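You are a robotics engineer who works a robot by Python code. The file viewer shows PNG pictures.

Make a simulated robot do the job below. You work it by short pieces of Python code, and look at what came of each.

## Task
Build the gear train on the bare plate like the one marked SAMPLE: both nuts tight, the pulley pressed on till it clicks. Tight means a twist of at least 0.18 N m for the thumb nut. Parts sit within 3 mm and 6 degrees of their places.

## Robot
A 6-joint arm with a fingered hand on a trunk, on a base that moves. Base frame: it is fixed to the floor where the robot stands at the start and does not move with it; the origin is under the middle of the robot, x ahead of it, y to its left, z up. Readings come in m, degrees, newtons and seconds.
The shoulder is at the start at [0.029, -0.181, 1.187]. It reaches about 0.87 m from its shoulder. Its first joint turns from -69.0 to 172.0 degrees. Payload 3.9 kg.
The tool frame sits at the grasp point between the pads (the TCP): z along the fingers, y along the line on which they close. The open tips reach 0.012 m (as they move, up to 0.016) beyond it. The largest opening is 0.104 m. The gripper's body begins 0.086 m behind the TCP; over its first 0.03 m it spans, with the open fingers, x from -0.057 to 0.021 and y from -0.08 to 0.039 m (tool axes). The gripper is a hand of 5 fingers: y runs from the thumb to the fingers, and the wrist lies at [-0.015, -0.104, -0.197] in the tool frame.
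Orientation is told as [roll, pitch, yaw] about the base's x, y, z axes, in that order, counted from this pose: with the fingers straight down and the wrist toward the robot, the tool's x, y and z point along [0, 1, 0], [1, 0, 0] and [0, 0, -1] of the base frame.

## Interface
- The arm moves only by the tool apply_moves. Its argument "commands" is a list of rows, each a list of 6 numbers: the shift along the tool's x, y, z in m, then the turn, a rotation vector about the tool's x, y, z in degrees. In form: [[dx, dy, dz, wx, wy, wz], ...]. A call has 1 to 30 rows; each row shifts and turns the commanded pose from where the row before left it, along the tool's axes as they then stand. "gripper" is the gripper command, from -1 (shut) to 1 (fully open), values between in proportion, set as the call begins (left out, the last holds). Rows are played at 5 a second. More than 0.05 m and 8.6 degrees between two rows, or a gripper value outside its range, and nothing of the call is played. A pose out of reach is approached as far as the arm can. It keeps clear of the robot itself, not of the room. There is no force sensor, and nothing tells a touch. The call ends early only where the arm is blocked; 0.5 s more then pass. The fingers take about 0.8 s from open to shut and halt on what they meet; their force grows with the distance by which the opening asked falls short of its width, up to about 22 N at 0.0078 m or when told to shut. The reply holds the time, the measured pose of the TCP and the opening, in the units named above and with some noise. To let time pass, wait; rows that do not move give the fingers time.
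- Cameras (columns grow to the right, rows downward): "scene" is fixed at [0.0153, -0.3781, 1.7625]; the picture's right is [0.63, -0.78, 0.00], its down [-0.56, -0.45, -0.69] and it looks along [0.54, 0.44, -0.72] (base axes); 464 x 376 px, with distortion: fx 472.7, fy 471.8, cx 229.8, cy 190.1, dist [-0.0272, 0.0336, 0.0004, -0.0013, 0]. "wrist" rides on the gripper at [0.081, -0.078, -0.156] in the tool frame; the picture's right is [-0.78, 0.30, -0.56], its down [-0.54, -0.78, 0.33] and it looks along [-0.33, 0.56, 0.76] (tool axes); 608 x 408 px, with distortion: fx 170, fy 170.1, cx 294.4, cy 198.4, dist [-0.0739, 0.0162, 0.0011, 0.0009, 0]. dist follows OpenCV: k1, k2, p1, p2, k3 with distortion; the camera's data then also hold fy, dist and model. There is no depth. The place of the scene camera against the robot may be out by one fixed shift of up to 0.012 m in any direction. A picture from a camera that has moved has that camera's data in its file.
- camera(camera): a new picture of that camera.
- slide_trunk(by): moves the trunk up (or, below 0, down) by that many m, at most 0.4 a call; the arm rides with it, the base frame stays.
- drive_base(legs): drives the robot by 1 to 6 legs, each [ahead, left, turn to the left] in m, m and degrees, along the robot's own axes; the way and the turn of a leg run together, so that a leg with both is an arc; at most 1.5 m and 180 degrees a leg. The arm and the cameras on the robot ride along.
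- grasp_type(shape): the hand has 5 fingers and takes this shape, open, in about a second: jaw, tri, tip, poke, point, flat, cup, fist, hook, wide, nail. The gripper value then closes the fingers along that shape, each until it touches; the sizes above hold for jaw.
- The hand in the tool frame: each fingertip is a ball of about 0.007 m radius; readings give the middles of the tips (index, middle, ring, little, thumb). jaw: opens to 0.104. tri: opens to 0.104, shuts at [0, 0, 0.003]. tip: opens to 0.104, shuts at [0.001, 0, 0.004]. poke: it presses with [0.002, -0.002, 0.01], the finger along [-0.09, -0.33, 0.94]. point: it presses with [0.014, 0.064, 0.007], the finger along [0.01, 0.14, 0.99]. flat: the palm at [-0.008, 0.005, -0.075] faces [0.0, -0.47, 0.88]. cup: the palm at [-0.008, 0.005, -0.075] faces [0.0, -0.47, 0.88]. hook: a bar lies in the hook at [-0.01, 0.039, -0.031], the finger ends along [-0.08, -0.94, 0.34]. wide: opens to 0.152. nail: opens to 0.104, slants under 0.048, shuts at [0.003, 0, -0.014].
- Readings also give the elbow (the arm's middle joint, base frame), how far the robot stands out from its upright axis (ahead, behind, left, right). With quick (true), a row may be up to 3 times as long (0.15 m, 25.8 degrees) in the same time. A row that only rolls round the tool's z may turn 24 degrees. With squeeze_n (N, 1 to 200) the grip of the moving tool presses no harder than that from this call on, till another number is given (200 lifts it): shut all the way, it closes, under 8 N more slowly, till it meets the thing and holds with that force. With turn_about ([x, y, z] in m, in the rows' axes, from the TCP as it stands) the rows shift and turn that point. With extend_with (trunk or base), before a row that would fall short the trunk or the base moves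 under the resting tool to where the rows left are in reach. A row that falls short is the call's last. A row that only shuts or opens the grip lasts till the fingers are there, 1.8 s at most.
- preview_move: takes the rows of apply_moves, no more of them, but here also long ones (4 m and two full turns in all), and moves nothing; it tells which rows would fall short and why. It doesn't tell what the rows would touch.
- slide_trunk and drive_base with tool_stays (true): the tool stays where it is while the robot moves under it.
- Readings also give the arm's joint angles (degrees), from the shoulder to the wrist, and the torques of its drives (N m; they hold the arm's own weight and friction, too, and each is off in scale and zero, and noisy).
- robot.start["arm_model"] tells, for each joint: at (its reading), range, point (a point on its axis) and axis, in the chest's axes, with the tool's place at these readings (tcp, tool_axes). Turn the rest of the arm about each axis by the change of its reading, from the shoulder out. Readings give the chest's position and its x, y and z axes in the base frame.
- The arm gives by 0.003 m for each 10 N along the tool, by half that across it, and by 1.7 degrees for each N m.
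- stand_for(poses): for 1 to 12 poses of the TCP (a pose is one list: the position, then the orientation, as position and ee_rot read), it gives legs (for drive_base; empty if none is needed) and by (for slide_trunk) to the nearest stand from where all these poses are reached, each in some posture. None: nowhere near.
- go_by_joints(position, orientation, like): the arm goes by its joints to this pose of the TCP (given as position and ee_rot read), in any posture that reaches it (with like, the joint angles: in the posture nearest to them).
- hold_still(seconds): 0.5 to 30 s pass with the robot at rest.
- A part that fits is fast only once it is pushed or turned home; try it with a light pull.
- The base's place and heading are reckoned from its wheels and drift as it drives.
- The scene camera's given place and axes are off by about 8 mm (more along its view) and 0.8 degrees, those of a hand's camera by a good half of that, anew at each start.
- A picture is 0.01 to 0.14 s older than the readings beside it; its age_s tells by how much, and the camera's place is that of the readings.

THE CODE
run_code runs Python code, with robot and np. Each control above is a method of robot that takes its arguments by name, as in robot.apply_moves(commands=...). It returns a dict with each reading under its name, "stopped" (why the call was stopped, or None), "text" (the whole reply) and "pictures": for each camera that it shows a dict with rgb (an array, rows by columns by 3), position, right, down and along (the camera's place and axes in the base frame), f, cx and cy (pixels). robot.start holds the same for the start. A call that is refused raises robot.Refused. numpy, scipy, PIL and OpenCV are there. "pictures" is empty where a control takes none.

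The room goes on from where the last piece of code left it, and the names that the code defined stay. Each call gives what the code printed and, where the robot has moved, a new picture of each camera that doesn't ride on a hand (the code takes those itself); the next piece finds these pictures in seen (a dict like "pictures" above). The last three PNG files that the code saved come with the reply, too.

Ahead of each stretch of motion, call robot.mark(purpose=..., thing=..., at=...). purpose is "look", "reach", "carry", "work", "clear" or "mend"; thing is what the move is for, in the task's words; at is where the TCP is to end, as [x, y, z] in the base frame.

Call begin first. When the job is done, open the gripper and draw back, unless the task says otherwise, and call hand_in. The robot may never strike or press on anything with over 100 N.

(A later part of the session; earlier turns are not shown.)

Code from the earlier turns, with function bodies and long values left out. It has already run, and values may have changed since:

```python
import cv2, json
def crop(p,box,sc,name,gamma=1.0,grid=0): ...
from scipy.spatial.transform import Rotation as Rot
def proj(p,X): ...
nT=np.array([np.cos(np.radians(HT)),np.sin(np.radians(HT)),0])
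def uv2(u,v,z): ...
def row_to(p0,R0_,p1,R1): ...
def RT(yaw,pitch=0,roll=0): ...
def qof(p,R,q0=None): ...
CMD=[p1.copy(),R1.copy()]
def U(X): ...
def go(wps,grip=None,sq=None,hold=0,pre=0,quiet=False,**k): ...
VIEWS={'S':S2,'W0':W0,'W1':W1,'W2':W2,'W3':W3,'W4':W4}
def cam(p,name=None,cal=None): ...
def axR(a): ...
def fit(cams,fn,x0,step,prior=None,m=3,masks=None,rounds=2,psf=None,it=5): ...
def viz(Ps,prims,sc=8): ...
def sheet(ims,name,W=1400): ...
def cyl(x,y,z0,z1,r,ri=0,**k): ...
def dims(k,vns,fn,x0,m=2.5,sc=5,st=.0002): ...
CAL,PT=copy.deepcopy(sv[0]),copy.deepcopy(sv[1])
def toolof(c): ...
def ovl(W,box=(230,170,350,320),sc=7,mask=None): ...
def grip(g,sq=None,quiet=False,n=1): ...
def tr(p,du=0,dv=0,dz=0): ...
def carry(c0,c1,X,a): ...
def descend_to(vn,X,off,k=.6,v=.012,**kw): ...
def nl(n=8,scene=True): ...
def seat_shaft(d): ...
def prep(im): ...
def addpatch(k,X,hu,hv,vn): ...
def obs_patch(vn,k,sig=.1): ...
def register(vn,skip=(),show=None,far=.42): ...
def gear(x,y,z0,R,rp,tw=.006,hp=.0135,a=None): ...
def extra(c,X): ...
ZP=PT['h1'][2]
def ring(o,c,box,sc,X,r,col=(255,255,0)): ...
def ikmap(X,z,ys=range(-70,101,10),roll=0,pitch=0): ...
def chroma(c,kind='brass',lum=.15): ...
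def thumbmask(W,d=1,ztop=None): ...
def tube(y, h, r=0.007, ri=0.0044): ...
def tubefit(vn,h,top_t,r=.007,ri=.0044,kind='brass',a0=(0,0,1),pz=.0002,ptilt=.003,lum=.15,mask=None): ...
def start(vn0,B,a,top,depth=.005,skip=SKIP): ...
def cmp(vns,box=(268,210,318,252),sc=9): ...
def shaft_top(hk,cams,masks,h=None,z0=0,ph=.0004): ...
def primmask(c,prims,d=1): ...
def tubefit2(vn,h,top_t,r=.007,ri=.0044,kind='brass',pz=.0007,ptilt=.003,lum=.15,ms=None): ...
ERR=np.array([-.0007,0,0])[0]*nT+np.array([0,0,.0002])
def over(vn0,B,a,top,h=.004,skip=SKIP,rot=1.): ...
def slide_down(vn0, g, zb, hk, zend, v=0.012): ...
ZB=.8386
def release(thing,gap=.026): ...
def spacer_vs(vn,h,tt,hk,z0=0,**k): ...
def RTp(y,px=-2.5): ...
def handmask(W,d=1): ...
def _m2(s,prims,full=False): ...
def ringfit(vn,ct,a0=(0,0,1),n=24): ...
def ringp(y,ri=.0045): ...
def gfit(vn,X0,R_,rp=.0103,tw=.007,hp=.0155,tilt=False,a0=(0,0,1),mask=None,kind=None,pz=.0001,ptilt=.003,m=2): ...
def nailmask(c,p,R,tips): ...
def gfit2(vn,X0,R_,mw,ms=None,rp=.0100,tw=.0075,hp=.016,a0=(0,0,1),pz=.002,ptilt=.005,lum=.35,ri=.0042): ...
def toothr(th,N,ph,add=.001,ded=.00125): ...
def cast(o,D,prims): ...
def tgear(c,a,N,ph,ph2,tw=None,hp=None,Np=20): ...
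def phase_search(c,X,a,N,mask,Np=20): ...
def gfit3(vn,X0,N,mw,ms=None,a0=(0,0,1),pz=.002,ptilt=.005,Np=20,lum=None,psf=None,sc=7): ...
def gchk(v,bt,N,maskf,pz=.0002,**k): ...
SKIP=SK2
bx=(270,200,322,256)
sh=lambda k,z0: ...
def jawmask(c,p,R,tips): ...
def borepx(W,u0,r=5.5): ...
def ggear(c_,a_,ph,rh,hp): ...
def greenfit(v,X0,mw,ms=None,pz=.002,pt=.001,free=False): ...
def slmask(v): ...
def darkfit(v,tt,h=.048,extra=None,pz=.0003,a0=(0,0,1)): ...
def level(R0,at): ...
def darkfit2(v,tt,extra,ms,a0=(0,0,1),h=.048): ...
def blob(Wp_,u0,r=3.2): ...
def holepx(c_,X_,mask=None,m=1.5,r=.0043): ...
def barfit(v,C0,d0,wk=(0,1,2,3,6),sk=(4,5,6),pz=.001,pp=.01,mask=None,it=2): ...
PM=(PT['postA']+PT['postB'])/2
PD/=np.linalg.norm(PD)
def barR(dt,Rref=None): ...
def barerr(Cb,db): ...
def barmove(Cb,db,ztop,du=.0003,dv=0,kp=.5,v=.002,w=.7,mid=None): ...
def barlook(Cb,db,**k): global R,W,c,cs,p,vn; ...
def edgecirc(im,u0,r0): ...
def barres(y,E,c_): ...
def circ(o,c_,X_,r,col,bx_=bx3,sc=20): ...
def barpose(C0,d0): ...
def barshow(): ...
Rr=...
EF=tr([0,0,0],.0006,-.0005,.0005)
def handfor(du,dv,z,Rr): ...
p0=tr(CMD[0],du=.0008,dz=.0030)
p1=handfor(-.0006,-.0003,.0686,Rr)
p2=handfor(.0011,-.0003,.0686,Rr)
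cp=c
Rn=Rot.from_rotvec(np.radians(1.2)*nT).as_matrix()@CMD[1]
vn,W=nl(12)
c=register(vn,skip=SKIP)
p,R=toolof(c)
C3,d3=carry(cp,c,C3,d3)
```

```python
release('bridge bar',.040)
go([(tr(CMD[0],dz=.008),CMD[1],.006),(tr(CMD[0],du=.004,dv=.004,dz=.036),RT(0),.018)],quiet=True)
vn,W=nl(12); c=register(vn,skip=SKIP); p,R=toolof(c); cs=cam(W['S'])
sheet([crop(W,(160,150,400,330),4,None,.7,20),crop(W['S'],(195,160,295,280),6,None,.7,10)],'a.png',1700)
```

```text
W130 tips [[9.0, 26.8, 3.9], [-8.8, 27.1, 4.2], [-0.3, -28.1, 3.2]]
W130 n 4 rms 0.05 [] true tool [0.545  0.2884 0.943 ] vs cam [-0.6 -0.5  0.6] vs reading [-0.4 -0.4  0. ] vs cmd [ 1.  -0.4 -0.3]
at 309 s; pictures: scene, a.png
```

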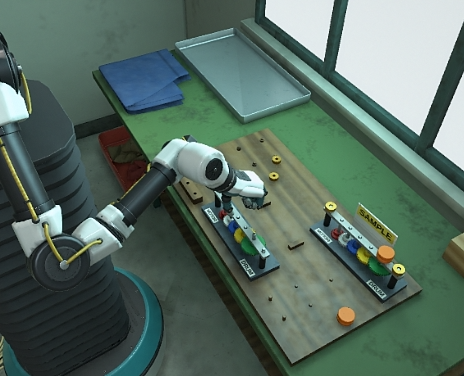

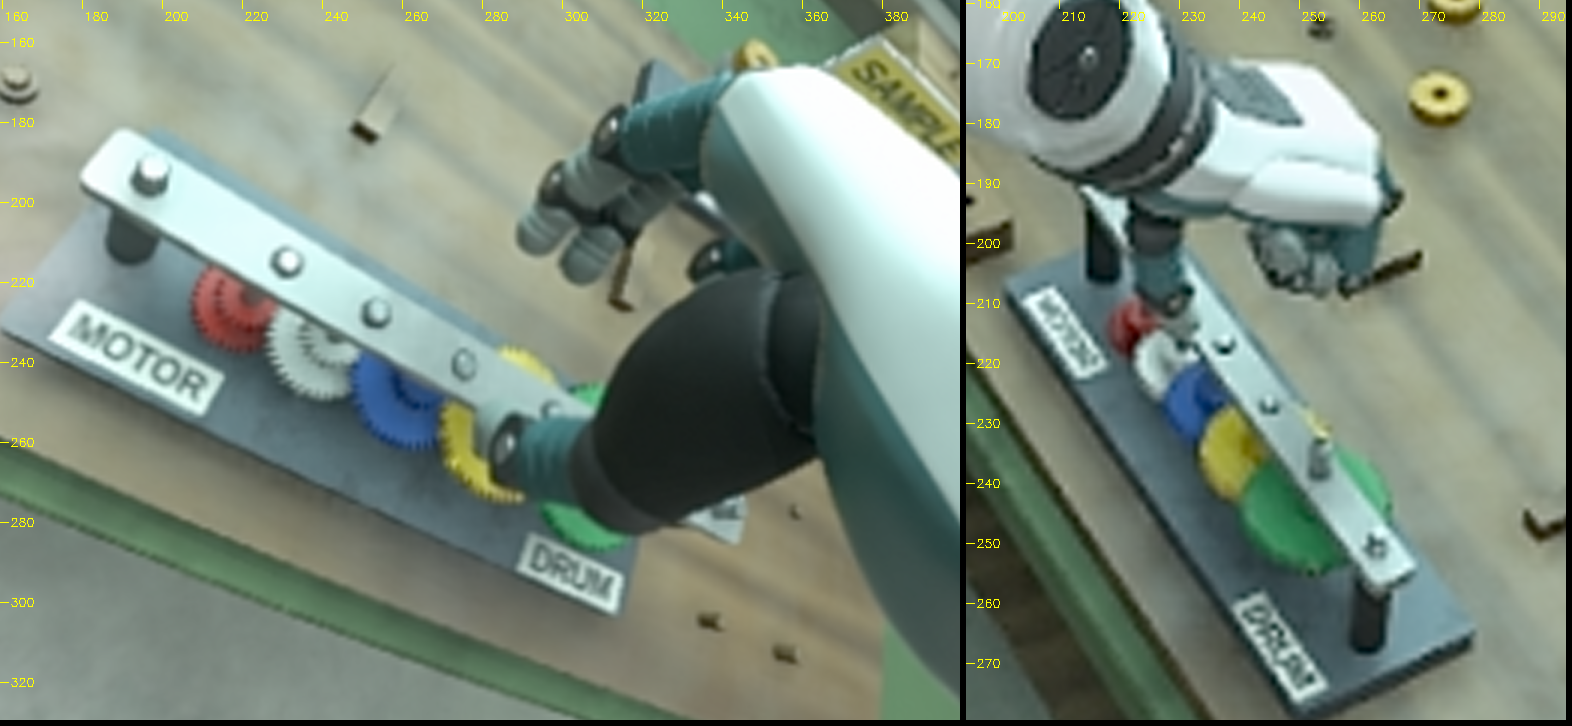

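```python
for k in ['postA','postB']:
    for z in (.918,.93):
        X_=np.r_[PT[k][:2],z]
        for y0,y1 in [(30,95),(30,-90)]:
            ys=np.arange(y0,y1+np.sign(y1-y0),5*np.sign(y1-y0)); wps=[(np.r_[X_[:2],.94],RT(30))]+[(X_,RT(y)) for y in ys]
            rows=[];pp,RR=CMD
            for p2,R2 in wps: rows.append(row_to(pp,RR,p2,R2)); pp,RR=p2,R2
            t=robot.preview_move(commands=rows)['text']; print(k,z,y1,t.split('\n')[0][:230])
print([k for k in PT]); print(PT.get('n1'),PT.get('n2'))
```

```text
postA 0.918 95 every row is in reach
postA 0.918 -90 would fall short: row 12, 13, 14, 15, 16, 17, 18, 19, 20, 21, 22, 23, 24, 25, 26 (row 12: the arm would meet the robot's body; short by 0.0 m and 7.0 degrees; no clear posture reaches the last pose from here; it does with the base
postA 0.93 95 every row is in reach
postA 0.93 -90 would fall short: row 12, 13, 14, 15, 16, 17, 18, 19, 20, 21, 22, 23, 24, 25, 26 (row 12: the arm would meet the robot's body; short by 0.0 m and 7.0 degrees; no clear posture reaches the last pose from here; it does with the base
postB 0.918 95 every row is in reach
postB 0.918 -90 every row is in reach
postB 0.93 95 every row is in reach
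postB 0.93 -90 every row is in reach
['h1', 'h2', 'h3', 'h4', 'drumtop', 'postBtop', 'postAtop', 'b0', 'b6', 'white', 'sl1', 'sl2', 'sp2', 'sp3', 'sp1', 'sp4', 'red', 'blue', 'yel', 'green', 'n1', 'n2', 'bc', 'sn1', 'sn2', 'pul', 'b1', 'b2', 'b3', 'b4', 'b5', 'r1', 'r2', 'r3', 'r4', 'M1', 'M2', 'D1', 'D2', 'drum', 'postB', 'postA']
[0.8897 0.1433 0.8504] [0.8281 0.1102 0.8505]
at 309 s; pictures: scene
```

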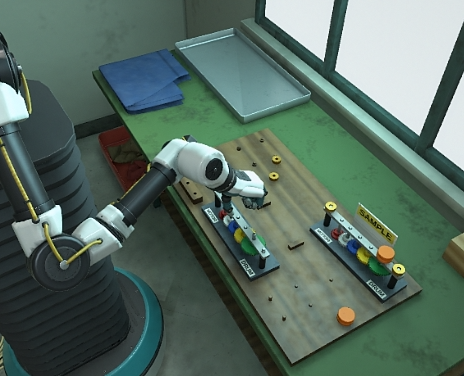

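```python
fnut=lambda x:[cyl(x[0],x[1],x[2]+ZB,x[3]+ZB,x[4],x[5])]
x2,i2=dims('n2',['W81','W83','W118'],fnut,[*PT['n2'][:2],0,.012,.0128,.004],sc=6)
for y_ in (0,20,40,60,75): print(y_,qof(np.r_[PT['n2'][:2],.852],RT(y_)),qof(np.r_[PT['n2'][:2],.88],RT(y_)))
sheet(i2+[crop(VIEWS['W118'],(195,110,240,150),14,None,.8,5)],'a.png',1500)
```

```text
n2 ['W81', 'W83', 'W118'] uv [0.7254 0.4148] [-0.4 11.3 12.9  4.3] +- [0.12 0.05 0.25 0.13 0.04 0.04] rms [5.3 6.4 6.7]
0 (array([ 28.,   2.,   0.,  65.,  -0., -56.,   3.]), 25.0, 0.0) (array([ 28.,   2.,   0.,  70.,   0., -61.,   3.]), 25.0, 0.0)
20 (array([ 30.,   6.,   0.,  63.,  19., -59., -23.]), 29.0, 0.0001) (array([ 30.,   7.,   0.,  69.,  18., -64., -21.]), 30.0, 0.0)
40 (array([ 36.,  10.,   0.,  55.,  34., -65., -47.]), 33.0, 0.0001) (array([ 35.,  10.,   0.,  62.,  34., -70., -44.]), 33.0, 0.0)
60 (array([ 49.,  11.,   0.,  33.,  43., -70., -75.]), 31.0, 0.0) (array([ 45.,  12.,   0.,  45.,  42., -76., -69.]), 35.0, 0.0)
75 (array([ 59.,  11.,   0.,  16.,  44., -73., -93.]), 14.0, 0.0217) (array([ 64.,  12.,   0.,   9.,  44., -73., -95.]), 7.0, 0.008)
at 309 s; pictures: a.png
```

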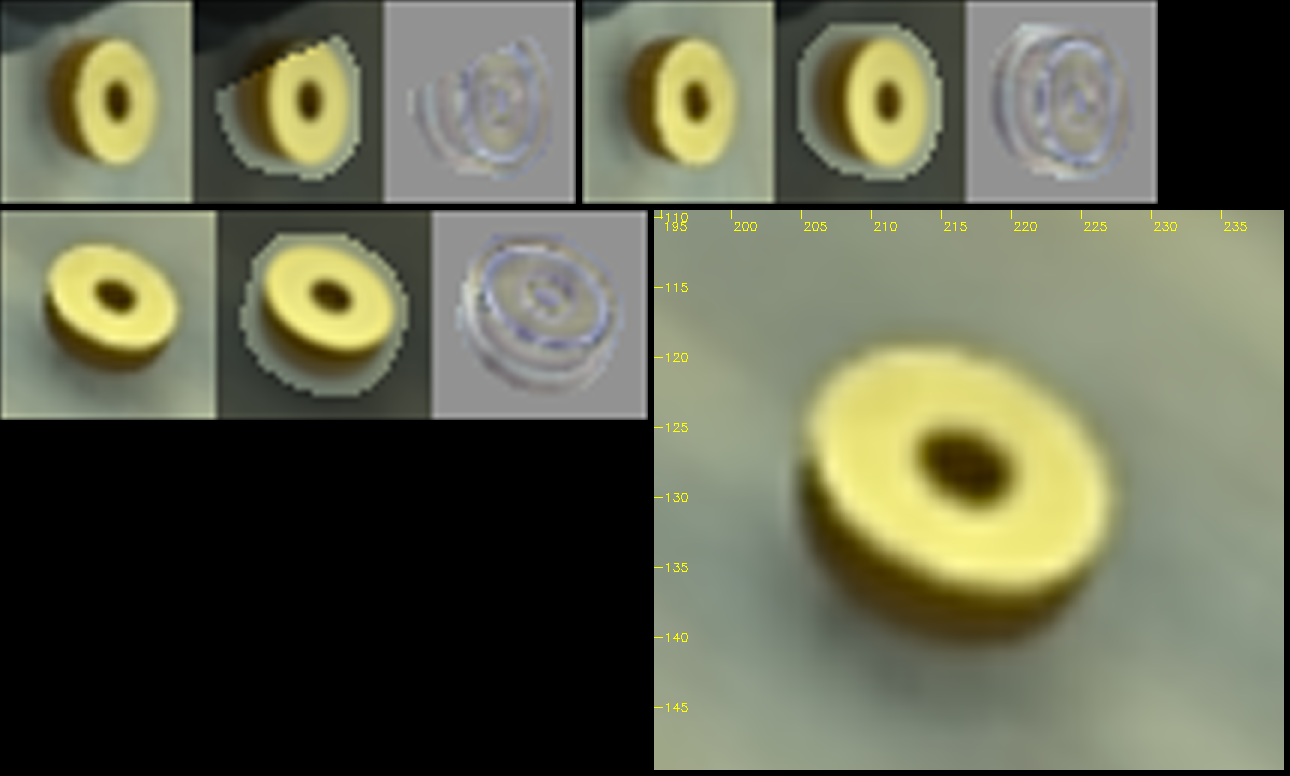

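```python
N2=np.r_[x2[:2],ZB+.012]; Rg=RT(35); pg=N2-Rg@np.array([0,0,0.])
robot.mark(purpose='reach',thing='thumb nut',at=pg.tolist())
go([(uv2(.62,.34,.94),RT(14),.035),(tr(pg,du=-.008,dv=-.006,dz=.05),Rg,.035),(tr(pg,dz=.024),Rg,.018)])
vn,W=nl(); c=register(vn,skip=SKIP); p,R=toolof(c); cs=cam(W['S'])
def nutprim(y,h=.012): return [dict(c=np.array(y[:3]),a=(y[3]*40,y[4]*40,1),z0=-h,z1=0,r=.0129,ri=.0043)]
def trimask(v):
    W_=VIEWS[v]; c_=cam(W_,v); p_,R_=toolof(c_); tp=p_+W_['tips']@R_.T
    return primmask(c_,[dict(ball=tp[4]+R_@[0,0,.001],r=.0082),dict(ball=tp[4]+R_@[0,-.003,-.008],r=.008)],0)|thumbmask(W_,d=0)
def nutfit(v,X0,ms=None,pz=.0005,pt=.001,extra=None,a0=(0,0,1),sc=6):
    W_=VIEWS[v]; c_=cam(W_,v); p_,R_=toolof(c_); cams=[c_]+([cam(W_['S'])] if ms is not None else []); m=trimask(v) if extra is None else trimask(v)|extra
    y,s2,Ps,rms=fit([chroma(x,'c',.6) for x in cams],nutprim,[*X0,a0[0]/40,a0[1]/40],.0002,masks=[m,ms],prior=[.003,.003,pz,pt,pt],rounds=3,m=2)
    a_=np.r_[y[3:]*40,1]; a_/=np.linalg.norm(a_); print('nut top in tool',(R_.T@(y[:3]-p_)*1e3).round(1),'axis',U(a_),'uvz',U(y[:3]),'sd',(s2*1e3).round(2),rms.round(1)); return y[:3],a_,viz(Ps,nutprim(y),sc)
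X,a,ims=nutfit(vn,N2,pt=.0002)
sheet([ovl(W,(235,175,365,315),5),crop(W['S'],(235,135,315,215),7,None,.7,10)]+ims,'a.png',1900)
```

```text
t 312.3 uvz [0.7266 0.4127 0.8742] rpy [-0.1, 0.2, 12.5] err mm [ 1.2 -2.1 -0.4] deg [-0.2   0.11 -0.3 ] gap 0.0415 q [33.5, 9.2, 0.0, 64.3, 29.4, -67.8, -38.1] 
W131 tips [[9.0, 26.8, 3.9], [-8.8, 27.1, 4.2], [-0.3, -28.1, 3.2]]
nut top in tool [ 2.3 -0.5 23.5] axis [ 0.0032 -0.0026  1.    ] uvz [0.7269 0.4142 0.8502] sd [0.17 0.11 0.28 0.16 0.17] [4.7]
at 312 s; pictures: scene, a.png
```

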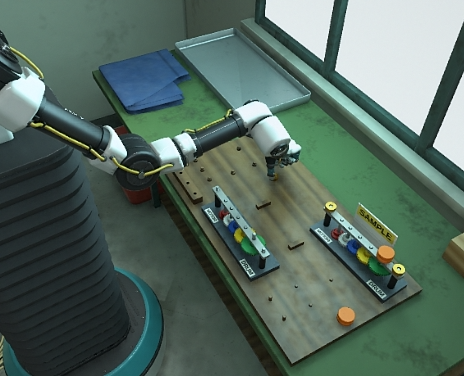

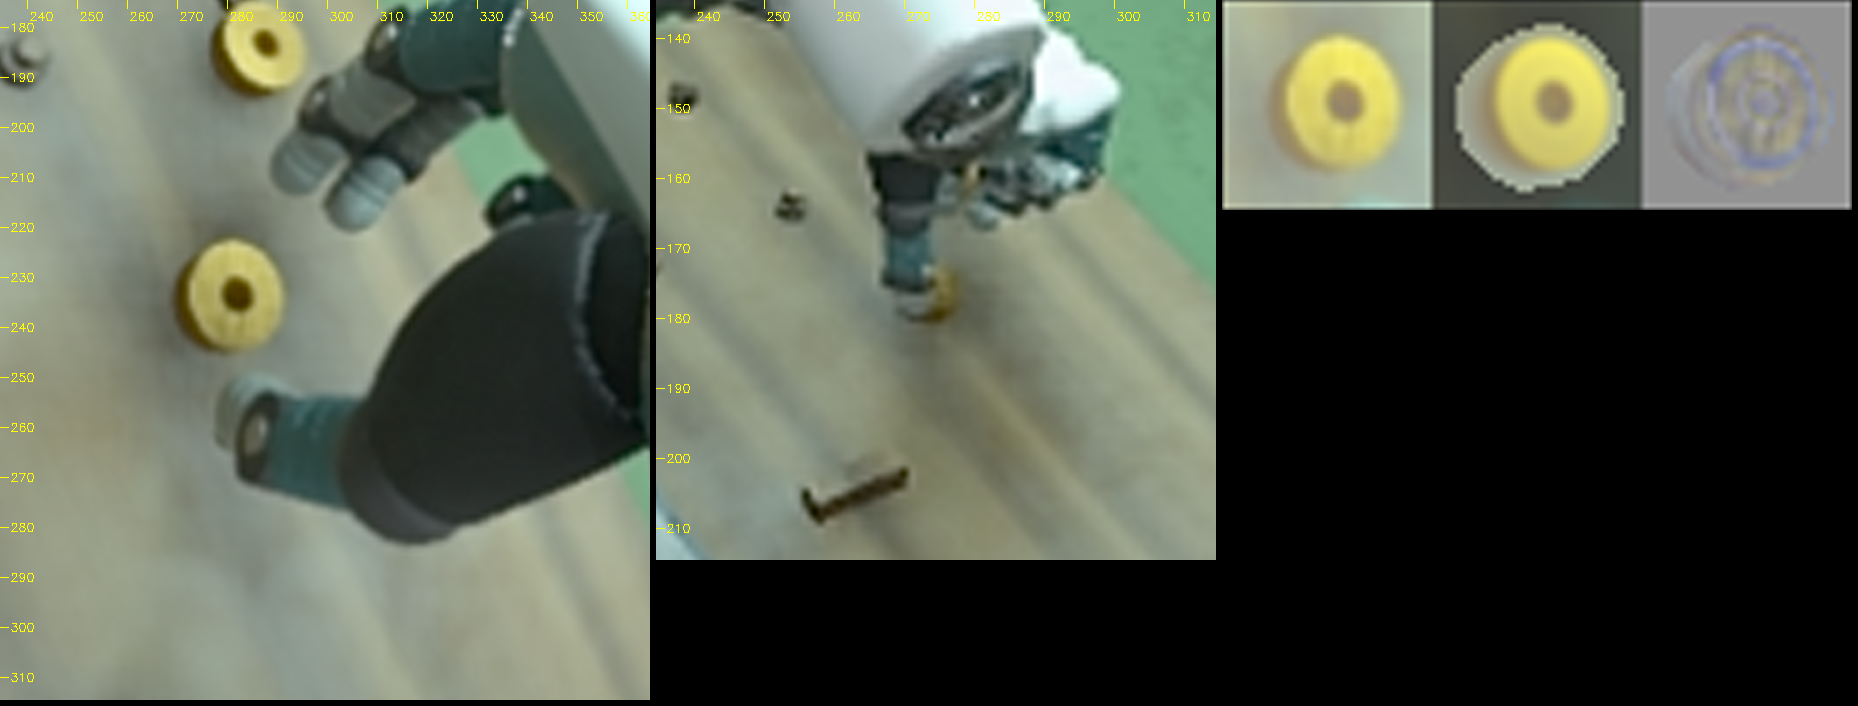

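```python
X[2]=ZB+.0118
descend_to(vn,X,(0,0,0.),k=.6,v=.010)
vn,W=nl(4,False); v0=vn; c=cam(W,vn); p,R=toolof(c); X2,a,i0=nutfit(vn,X,pt=.0002); tt=R.T@(X2-p); print(W['tq'])
assert abs(tt[0])<.0025 and abs(tt[1])<.0025 and -.0015<tt[2]<.0016
grip(-1,6)
robot.mark(purpose='carry',thing='thumb nut',at=np.r_[PT['postA'][:2],ZP+.077].tolist())
go([(tr(CMD[0],dz=.008),CMD[1],.005),(tr(CMD[0],dz=.026),CMD[1],.012)])
vn,W=nl(); c=cam(W,vn); p,R=toolof(c); X,a,i1=nutfit(vn,p+R@tt,pt=.002)
sheet([crop(VIEWS[v0]['rgb'],bx,10,None,.8,10),crop(W['rgb'],bx,10,None,.8,10)]+i0+i1,'a.png',1500)
```

```text
t 313.5 uvz [0.7263 0.4161 0.8504] rpy [-0.1, 0.2, 12.5] err mm [ 1.4  0.6 -0.5] deg [-0.2   0.11 -0.3 ] gap 0.0415 q [33.7, 8.7, 0.0, 59.8, 29.9, -64.1, -40.2] 
W132 tips [[9.0, 26.8, 3.9], [-8.8, 27.1, 4.2], [-0.3, -28.1, 3.2]]
nut top in tool [ 0.2 -1.1  0.4] axis [-0.0013 -0.0049  1.    ] uvz [0.7239 0.4147 0.8501] sd [0.24 0.17 0.36 0.18 0.18] [5.]
[11.89, 3.11, 1.49, 6.93, -0.3, 0.69, -0.02]
t 315.1 uvz [0.726  0.4157 0.8504] rpy [-0.1, 0.3, 12.5] err mm [ 1.1  0.2 -0.5] deg [-0.25  0.19 -0.3 ] gap 0.0209 q [33.7, 8.8, 0.0, 59.9, 29.9, -64.1, -40.2] 
t 316.5 uvz [0.7263 0.4163 0.8775] rpy [-0.2, 0.3, 12.5] err mm [1.4 0.8 0.6] deg [-0.34  0.13 -0.3 ] gap 0.0192 q [33.3, 9.0, 0.0, 65.2, 29.0, -68.4, -37.5] 
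W133 tips [[8.6, 17.1, 3.4], [-7.1, 15.8, 3.7], [-0.2, -18.4, 2.9]]
nut top in tool [ 0.4 -1.3  0.6] axis [-0.0125 -0.1257  0.992 ] uvz [0.7245 0.4146 0.877 ] sd [0.3  0.2  0.4  0.57 0.51] [6.]
at 316 s; pictures: scene, a.png
```

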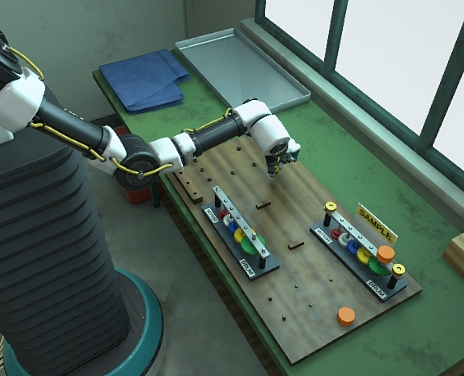

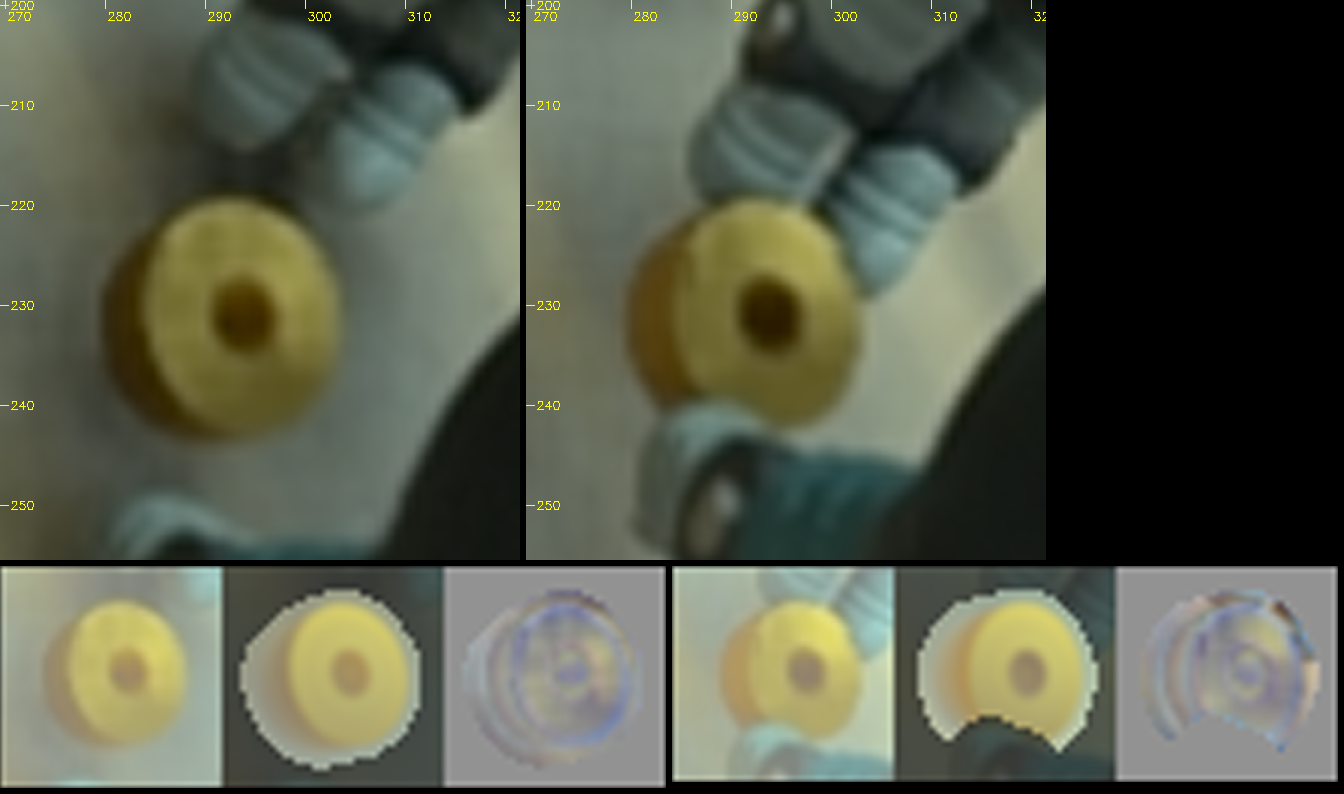

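```python
def circ3(o,c_,X_,a_,r,col,bx_,sc):
    Ra=axR(a_); th=np.linspace(0,2*np.pi,60); pts=proj(c_,X_+np.c_[np.cos(th),np.sin(th),0*th]@Ra.T*r); cv2.polylines(o,[((pts-np.array(bx_[:2])+.5)*sc).astype(np.int32)],True,col,1)
def nutshow(v,X_,a_,bx_=(274,212,310,250),sc=16):
    c_=cam(VIEWS[v],v); o=crop(VIEWS[v],bx_,sc,None,.6,5)
    circ3(o,c_,X_,a_,.0129,(255,0,0),bx_,sc); circ3(o,c_,X_,a_,.0043,(255,0,0),bx_,sc); circ3(o,c_,X_-np.array(a_)*.0118,a_,.0129,(0,0,255),bx_,sc); return o
sheet([nutshow(v0,X2,(0,0,1)),nutshow(vn,X,(0,0,1)),nutshow(vn,X,a)],'a.png',1800)
```

```text
at 316 s; pictures: a.png
```

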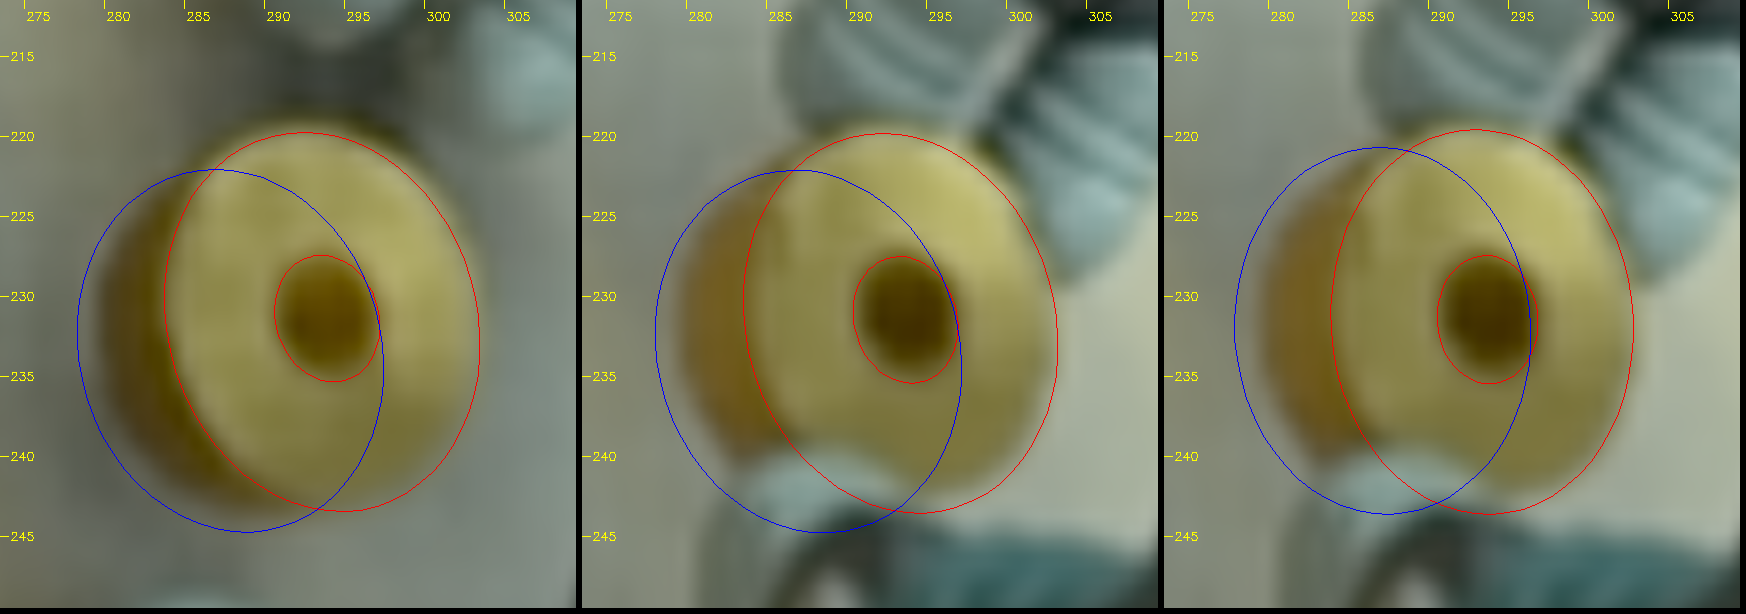

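```python
NS=[.0129,.009,.0041]
def nutprim(y,S=None):
    S=S or NS; return [dict(c=np.array(y[:3]),a=(y[3]*40,y[4]*40,1),z0=-S[1],z1=0,r=S[0],ri=S[2])]
for v in ['W131','W132']:
    c_=cam(VIEWS[v],v); fn=lambda y:nutprim([y[0],y[1],ZB+.0118,0,0],list(y[2:]))
    y,s2,Ps,rms=fit([chroma(c_,'c',.3)],fn,[*X2[:2],*NS],.0002,masks=[trimask(v)],prior=.003,rounds=3,m=2); print(v,(y[2:]*1e3).round(2),rms)
NS=list(y[2:])
def fingmask(v,r=.0076):
    W_=VIEWS[v]; c_=cam(W_,v); p_,R_=toolof(c_); tp=p_+W_['tips']@R_.T
    return primmask(c_,[dict(ball=tp[i]+R_@[0,.003*j,-.004*j],r=r) for i in(0,1) for j in (0,1)],0)
def nutfit(v,X0,ms=None,pz=.0005,pt=.001,extra=None,a0=(0,0,1),sc=6):
    W_=VIEWS[v]; c_=cam(W_,v); p_,R_=toolof(c_); cams=[c_]+([cam(W_['S'])] if ms is not None else []); m=trimask(v)|(fingmask(v)&~primmask(c_,nutprim([*X0,0,0],[.0115,.009,0]),0)); m=m if extra is None else m|extra
    y,s2,Ps,rms=fit([chroma(x,'c',.3) for x in cams],nutprim,[*X0,a0[0]/40,a0[1]/40],.0002,masks=[m,ms],prior=[.003,.003,pz,pt,pt],rounds=3,m=2)
    a_=np.r_[y[3:]*40,1]; a_/=np.linalg.norm(a_); print('nut top in tool',(R_.T@(y[:3]-p_)*1e3).round(1),'axis',U(a_),'in tool',(R_.T@a_).round(3),'uvz',U(y[:3]),'sd',(s2*1e3).round(2),rms.round(1)); return y[:3],a_,viz(Ps,nutprim(y),sc)
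_,_,i0=nutfit('W132',X2,pt=.003); X,a,i1=nutfit(vn,X,pt=.003); _,_,i2=nutfit(vn,X,pt=.003,pz=.003)
sheet(i0+i1+i2,'a.png',1500)
```

```text
W131 [12.56  9.52  4.25] [3.2981]
W132 [12.42 10.07  4.11] [3.2741]
nut top in tool [ 0.2 -0.8  0.6] axis [-0.0199 -0.0336  0.9992] in tool [-0.016 -0.039 -0.999] uvz [0.7242 0.4148 0.8499] sd [0.27 0.19 0.39 0.46 0.4 ] [3.2]
nut top in tool [ 0.1 -0.8  1. ] axis [-0.0174 -0.0878  0.996 ] in tool [-0.066 -0.069 -0.995] uvz [0.725  0.4147 0.8766] sd [0.26 0.18 0.34 0.72 0.47] [3.1]
nut top in tool [ 0.  -0.8  1. ] axis [-0.0081 -0.0789  0.9968] in tool [-0.064 -0.057 -0.996] uvz [0.7251 0.4146 0.8766] sd [0.35 0.25 0.56 0.65 0.56] [3.1]
at 316 s; pictures: a.png
```

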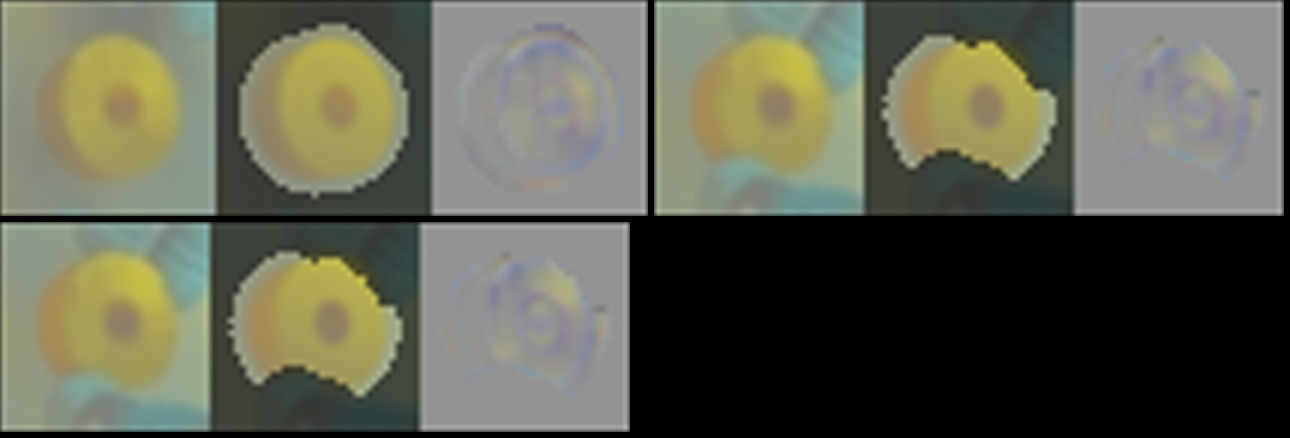

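```python
tt=np.array([.0001,-.0008,.0008]); at=np.array([-.035,-.018,-1.]); at/=np.linalg.norm(at); bt=tt-at*.0115
top=PT['postAtop'].copy(); Rg=level(RT(86),at); ph=tr(top,dz=.004)-Rg@bt-ERR
wps=[(uv2(.69,.412,.92),RT(45),.028),(tr(ph,du=.035,dz=.016),level(RT(80),at),.035),(tr(ph,dz=.008),Rg,.016),(ph,Rg,.004)]
print([qof(w_[0],w_[1])[1:] for w_ in wps])
go(wps)
vn,W=nl(); c=register(vn,skip=SKIP); p,R=toolof(c); cs=cam(W['S'])
X,a,i1=nutfit(vn,p+R@tt,pt=.002,pz=.0003); print('pred vs top',(U(p+R@bt-top)*1e3).round(2),'fit',(U(X-R@at*.0115-top)*1e3).round(2))
o=crop(W,(235,185,335,285),8,None,.7,10); 
for z,r_ in((0,.0077),(.057,.0044)): circ(o,c,tr(PT['postA'],dz=z),r_,(255,0,0),np.array((235,185)).tolist()+[0,0],8)
sheet([o,crop(W['S'],(195,160,255,225),8,None,.7,10)]+i1,'a.png',1900)
```

```text
[(34.0, 0.0002), (15.0, 0.0), (15.0, 0.0001), (15.0, 0.0001)]
t 320.1 uvz [0.5403 0.3933 0.9368] rpy [-1.8, 0.8, 63.9] err mm [2.3 0.5 0.9] deg [0.24 0.19 0.11] gap 0.0192 q [12.3, 28.1, 0.0, 105.4, 65.5, -100.6, -63.7] 
W134 tips [[9.2, 17.4, 4.7], [-9.1, 14.9, 3.2], [-1.1, -18.0, 2.3]]
W134 n 2 rms 0.04 [] true tool [0.5395 0.3925 0.9366] vs cam [-1.1  0.3 -0.4] vs reading [-0.7 -0.8 -0.2] vs cmd [ 1.6 -0.3  0.7]
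nut top in tool [-0.1 -0.9  0.9] axis [-0.0283 -0.035   0.999 ] in tool [-0.005 -0.051 -0.999] uvz [0.5396 0.3916 0.9358] sd [0.26 0.16 0.28 0.65 0.63] [6.8]
pred vs top [ 2.25 -0.24  4.53] fit [ 2.42 -0.39  4.48]
at 320 s; pictures: scene, a.png
```

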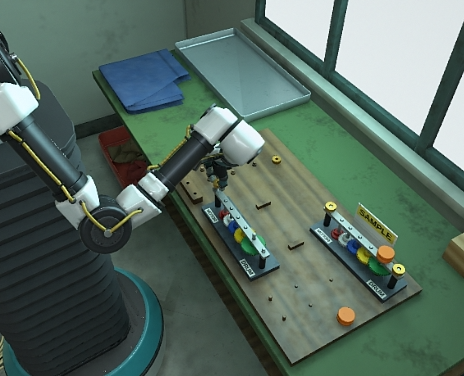

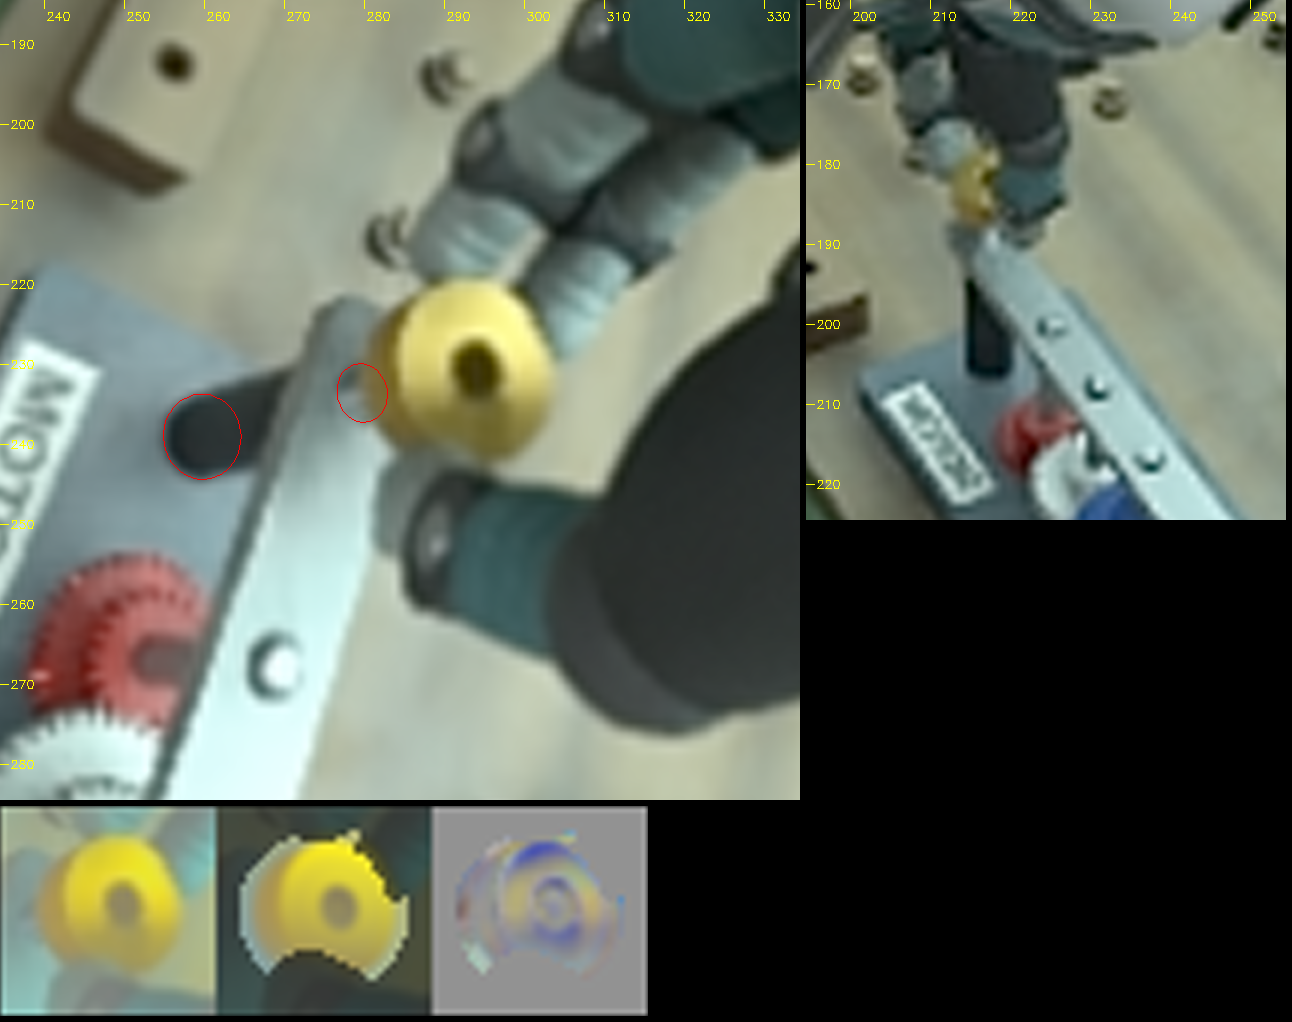

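```python
Wp=W; u0=borepx(W,(294,231),5.5)
pn=tr(CMD[0],du=-.0022,dv=.0002,dz=-.001); go([(pn,CMD[1],.002),(tr(pn,dz=-.0065),CMD[1],.0025)])
vn,W=nl(); c=register(vn,skip=SKIP); p,R=toolof(c); cs=cam(W['S']); print(W['tq'],Wp['tq'],u0,borepx(W,u0,5.5))
X,a,i1=nutfit(vn,p+R@tt,pt=.002,pz=.0005); print('pred vs top',(U(p+R@bt-top)*1e3).round(2),'fit',(U(X-R@at*.0115-top)*1e3).round(2))
sheet([crop(W,(255,195,325,265),8,None,.7,10),crop(128+2*(W['rgb']-Wp['rgb']),(255,195,325,265),8,None,1.,10),crop(W['S'],(195,160,255,225),8,None,.7,10)]+i1,'a.png',1900)
```

```text
t 321.2 uvz [0.537  0.3936 0.9301] rpy [-1.8, 0.8, 63.9] err mm [1.2 0.6 1.7] deg [0.24 0.19 0.11] gap 0.0191 q [11.3, 27.9, 0.0, 105.4, 65.0, -99.9, -64.4] 
W135 tips [[9.2, 17.4, 4.7], [-9.1, 14.9, 3.2], [-1.1, -18.0, 2.3]]
W135 n 2 rms 0.03 [] true tool [0.5362 0.3932 0.9289] vs cam [-0.1  0.2  0.1] vs reading [-0.8 -0.4 -1.2] vs cmd [0.5 0.2 0.5]
[7.27, 6.78, 1.59, 5.12, 0.16, 0.4, 0.0] [8.45, 6.45, 1.88, 5.32, -0.04, 0.34, 0.01] [294.1573 232.398 ] [294.4633 232.284 ]
nut top in tool [-0.7 -1.2  1.1] axis [ 0.017  -0.11    0.9938] in tool [-0.056 -0.122 -0.991] uvz [0.5369 0.3919 0.9279] sd [0.39 0.18 0.44 0.67 0.87] [7.]
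pred vs top [-1.06  0.41 -3.15] fit [-0.25 -0.04 -3.4 ]
at 321 s; pictures: scene, a.png
```

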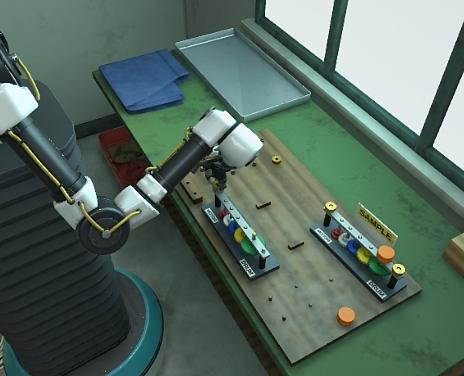

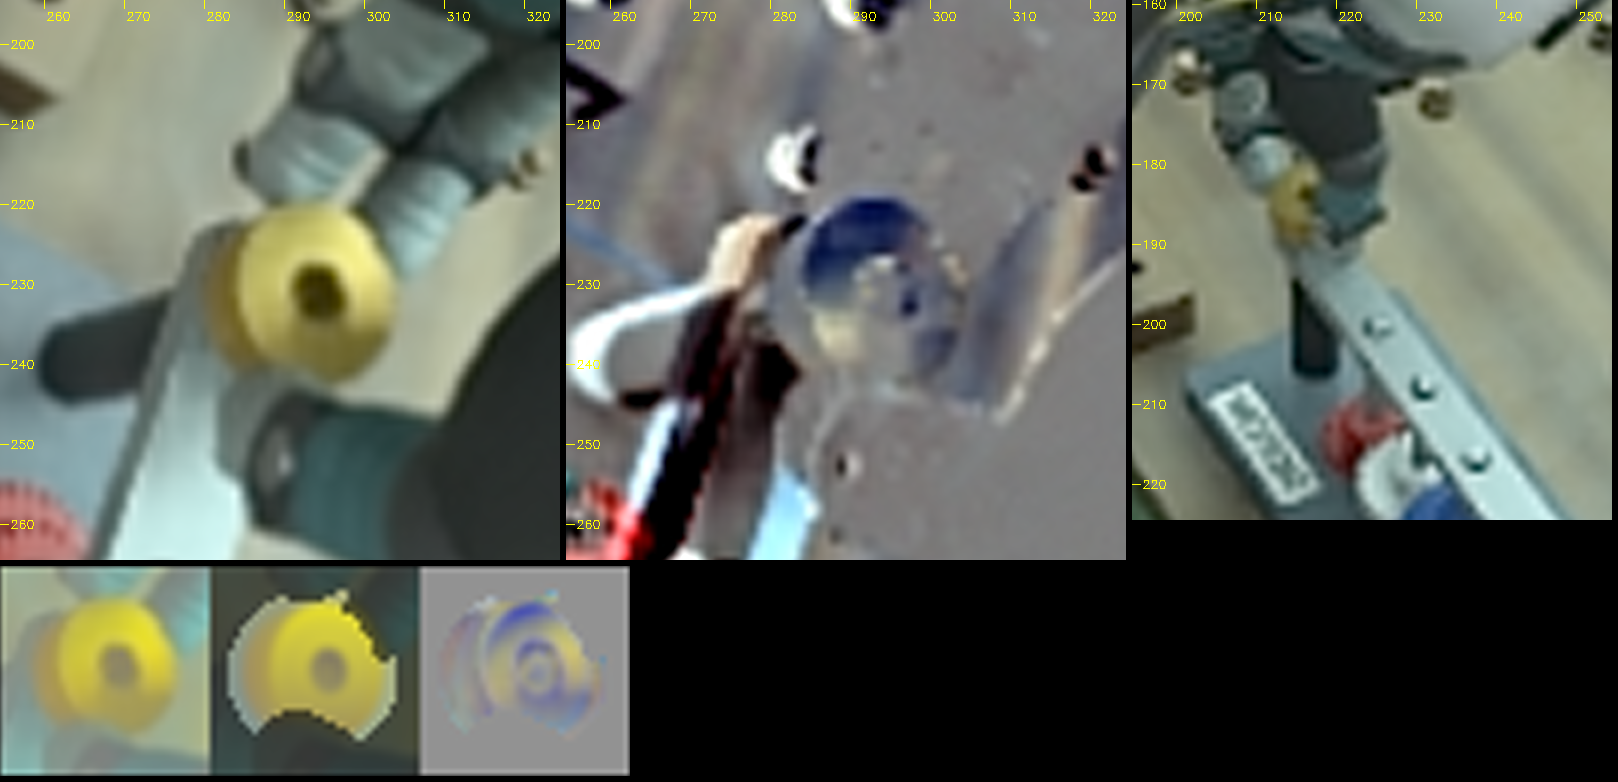

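```python
Wp=W
go([(tr(CMD[0],du=.0006,dv=-.0002,dz=-.003),CMD[1],.0015)])
vn,W=nl(); c=register(vn,skip=SKIP); p,R=toolof(c); cs=cam(W['S']); print(W['tq'],Wp['tq'],u0,borepx(W,u0,5.5))
X,a,i1=nutfit(vn,p+R@tt,pt=.002,pz=.001); print('pred vs top',(U(p+R@bt-top)*1e3).round(2),'fit',(U(X-R@at*.0115-top)*1e3).round(2))
sheet([crop(W,(255,195,325,265),8,None,.7,10),crop(128+2*(W['rgb']-Wp['rgb']),(255,195,325,265),8,None,1.,10),crop(W['S'],(195,160,255,225),8,None,.7,10)]+i1,'a.png',1900)
```

```text
t 322.5 uvz [0.5376 0.3925 0.9257] rpy [-1.9, 0.8, 63.8] err mm [ 1.3 -0.3  0.3] deg [0.24 0.09 0.02] gap 0.0196 q [11.3, 27.7, 0.0, 104.8, 64.8, -99.6, -65.0] 
W136 tips [[9.2, 17.4, 4.7], [-9.1, 14.9, 3.2], [-1.1, -18.0, 2.3]]
W136 n 2 rms 0.02 [] true tool [0.5367 0.3927 0.9263] vs cam [-1.6  0.6 -0.3] vs reading [-0.9  0.1  0.6] vs cmd [ 0.4 -0.2  0.9]
[6.66, 6.95, 1.66, 4.39, -0.09, -0.04, 0.01] [7.27, 6.78, 1.59, 5.12, 0.16, 0.4, 0.0] [294.1573 232.398 ] [294.9665 232.5614]
nut top in tool [-0.8 -0.7  0.2] axis [-0.0166 -0.0258  0.9995] in tool [-0.017 -0.039 -0.999] uvz [0.5375 0.3919 0.9261] sd [0.41 0.16 0.55 0.55 0.66] [5.2]
pred vs top [-0.54 -0.09 -5.81] fit [ 0.35 -0.   -5.23]
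at 323 s; pictures: scene, a.png
```

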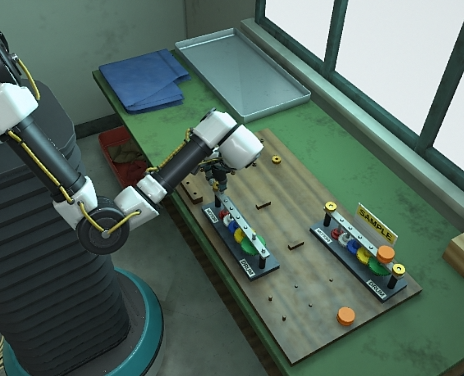

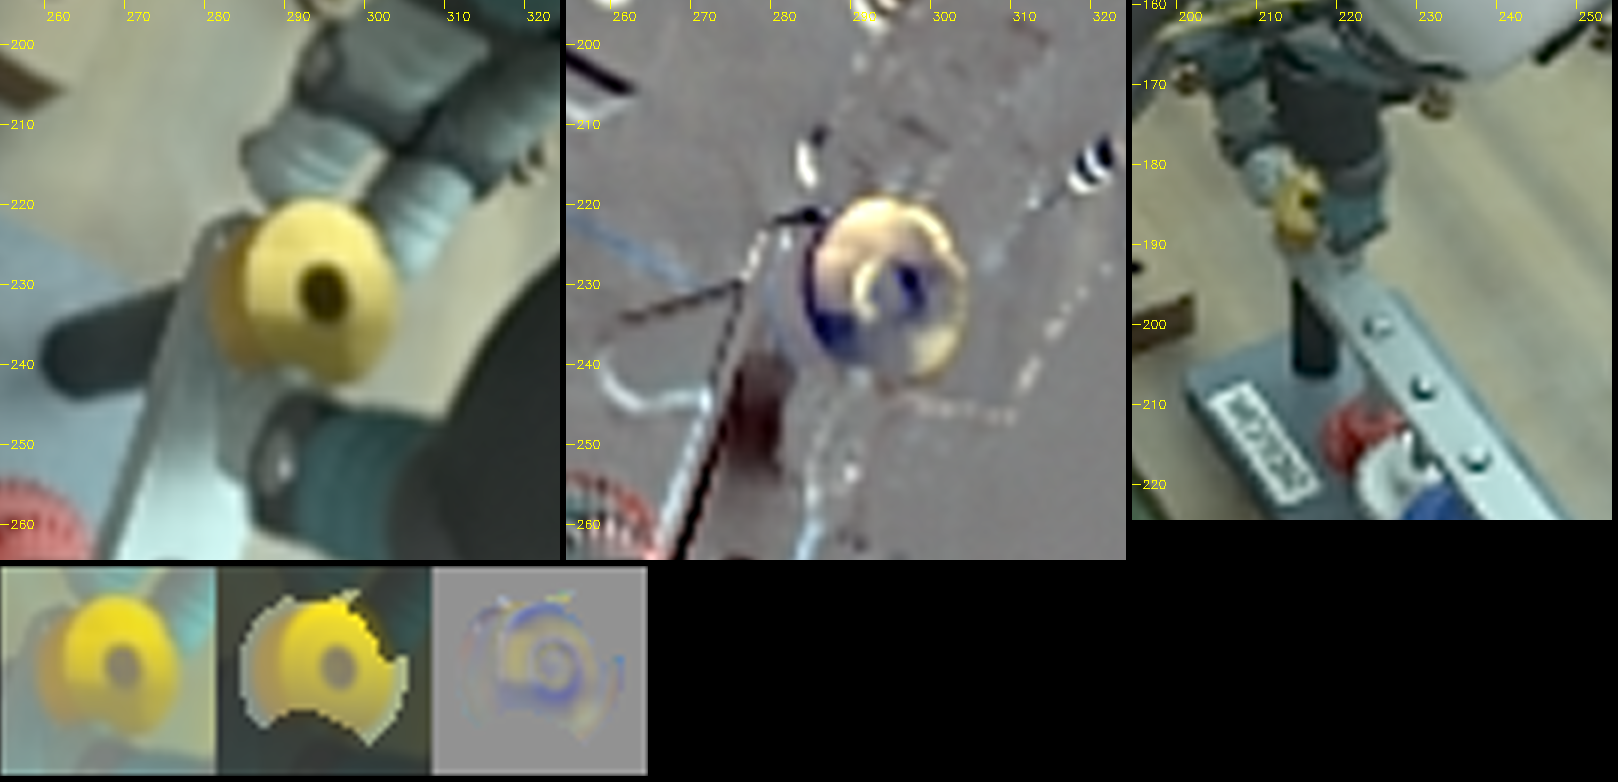

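```python
NC=np.array([-.0005,-.0007,0]); EF=tr([0,0,0],.0006,-.0002,.0004)
def npose(k,yaw,z,R0=None):
    R_=RT(yaw) if R0 is None else R0; return np.r_[PT[k][:2],ZP+z]-R_@NC-EF,R_
def stroke(k,y0,y1,z0,z1,w=8.,**kw):
    n=max(2,int(abs(y1-y0)/15)); return go([npose(k,y0+(y1-y0)*i/n,z0+(z1-z0)*i/n) for i in range(1,n+1)],w=w,**kw)
robot.mark(purpose='work',thing='thumb nut',at=np.r_[PT['postA'][:2],ZP+.069].tolist())
z0=CMD[0][2]+EF[2]-ZP; print(z0); Wp=W
stroke('postA',86,-8,z0,z0-.0006,w=7)
vn,W=nl(); c=register(vn,skip=SKIP); p,R=toolof(c); cs=cam(W['S']); print(W['tq'],u0,borepx(W,u0,5.5))
X,a,i1=nutfit(vn,p+R@tt,pt=.002,pz=.001); print('nut top',(U(X-PT['postA'])*1e3).round(2))
sheet([crop(W,(255,195,325,265),8,None,.7,10),crop(128+2*(W['rgb']-Wp['rgb']),(255,195,325,265),8,None,1.,10),crop(W['S'],(195,160,255,225),8,None,.7,10)]+i1,'a.png',1900)
```

```text
0.07357032223767812
t 325.9 uvz [0.5381 0.3925 0.9259] rpy [0.4, 0.0, -30.5] err mm [ 0.8 -0.1  1.1] deg [ 0.4  -0.06 -0.3 ] gap 0.0178 q [-2.9, 3.2, 0.0, 119.5, -4.5, -80.4, 12.6] 
W137 tips [[9.1, 16.1, 4.1], [-9.1, 14.9, 3.2], [-1.1, -18.0, 2.3]]
W137 n 4 rms 0.06 [] true tool [0.5381 0.3919 0.9268] vs cam [-0.4 -0.2  0.6] vs reading [-0.  -0.6  0.9] vs cmd [ 0.8 -0.7  2. ]
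[5.48, 0.81, 2.02, 5.89, -0.52, 1.38, 0.23] [294.1573 232.398 ] [294.2387 232.059 ]
nut top in tool [-0.7 -0.7  1.6] axis [-0.0206 -0.0138  0.9997] in tool [-0.009 -0.018 -1.   ] uvz [0.5372 0.3913 0.9252] sd [0.13 0.34 0.48 0.56 0.4 ] [4.6]
nut top [ 0.11 -0.73 73.03]
at 326 s; pictures: scene, a.png
```

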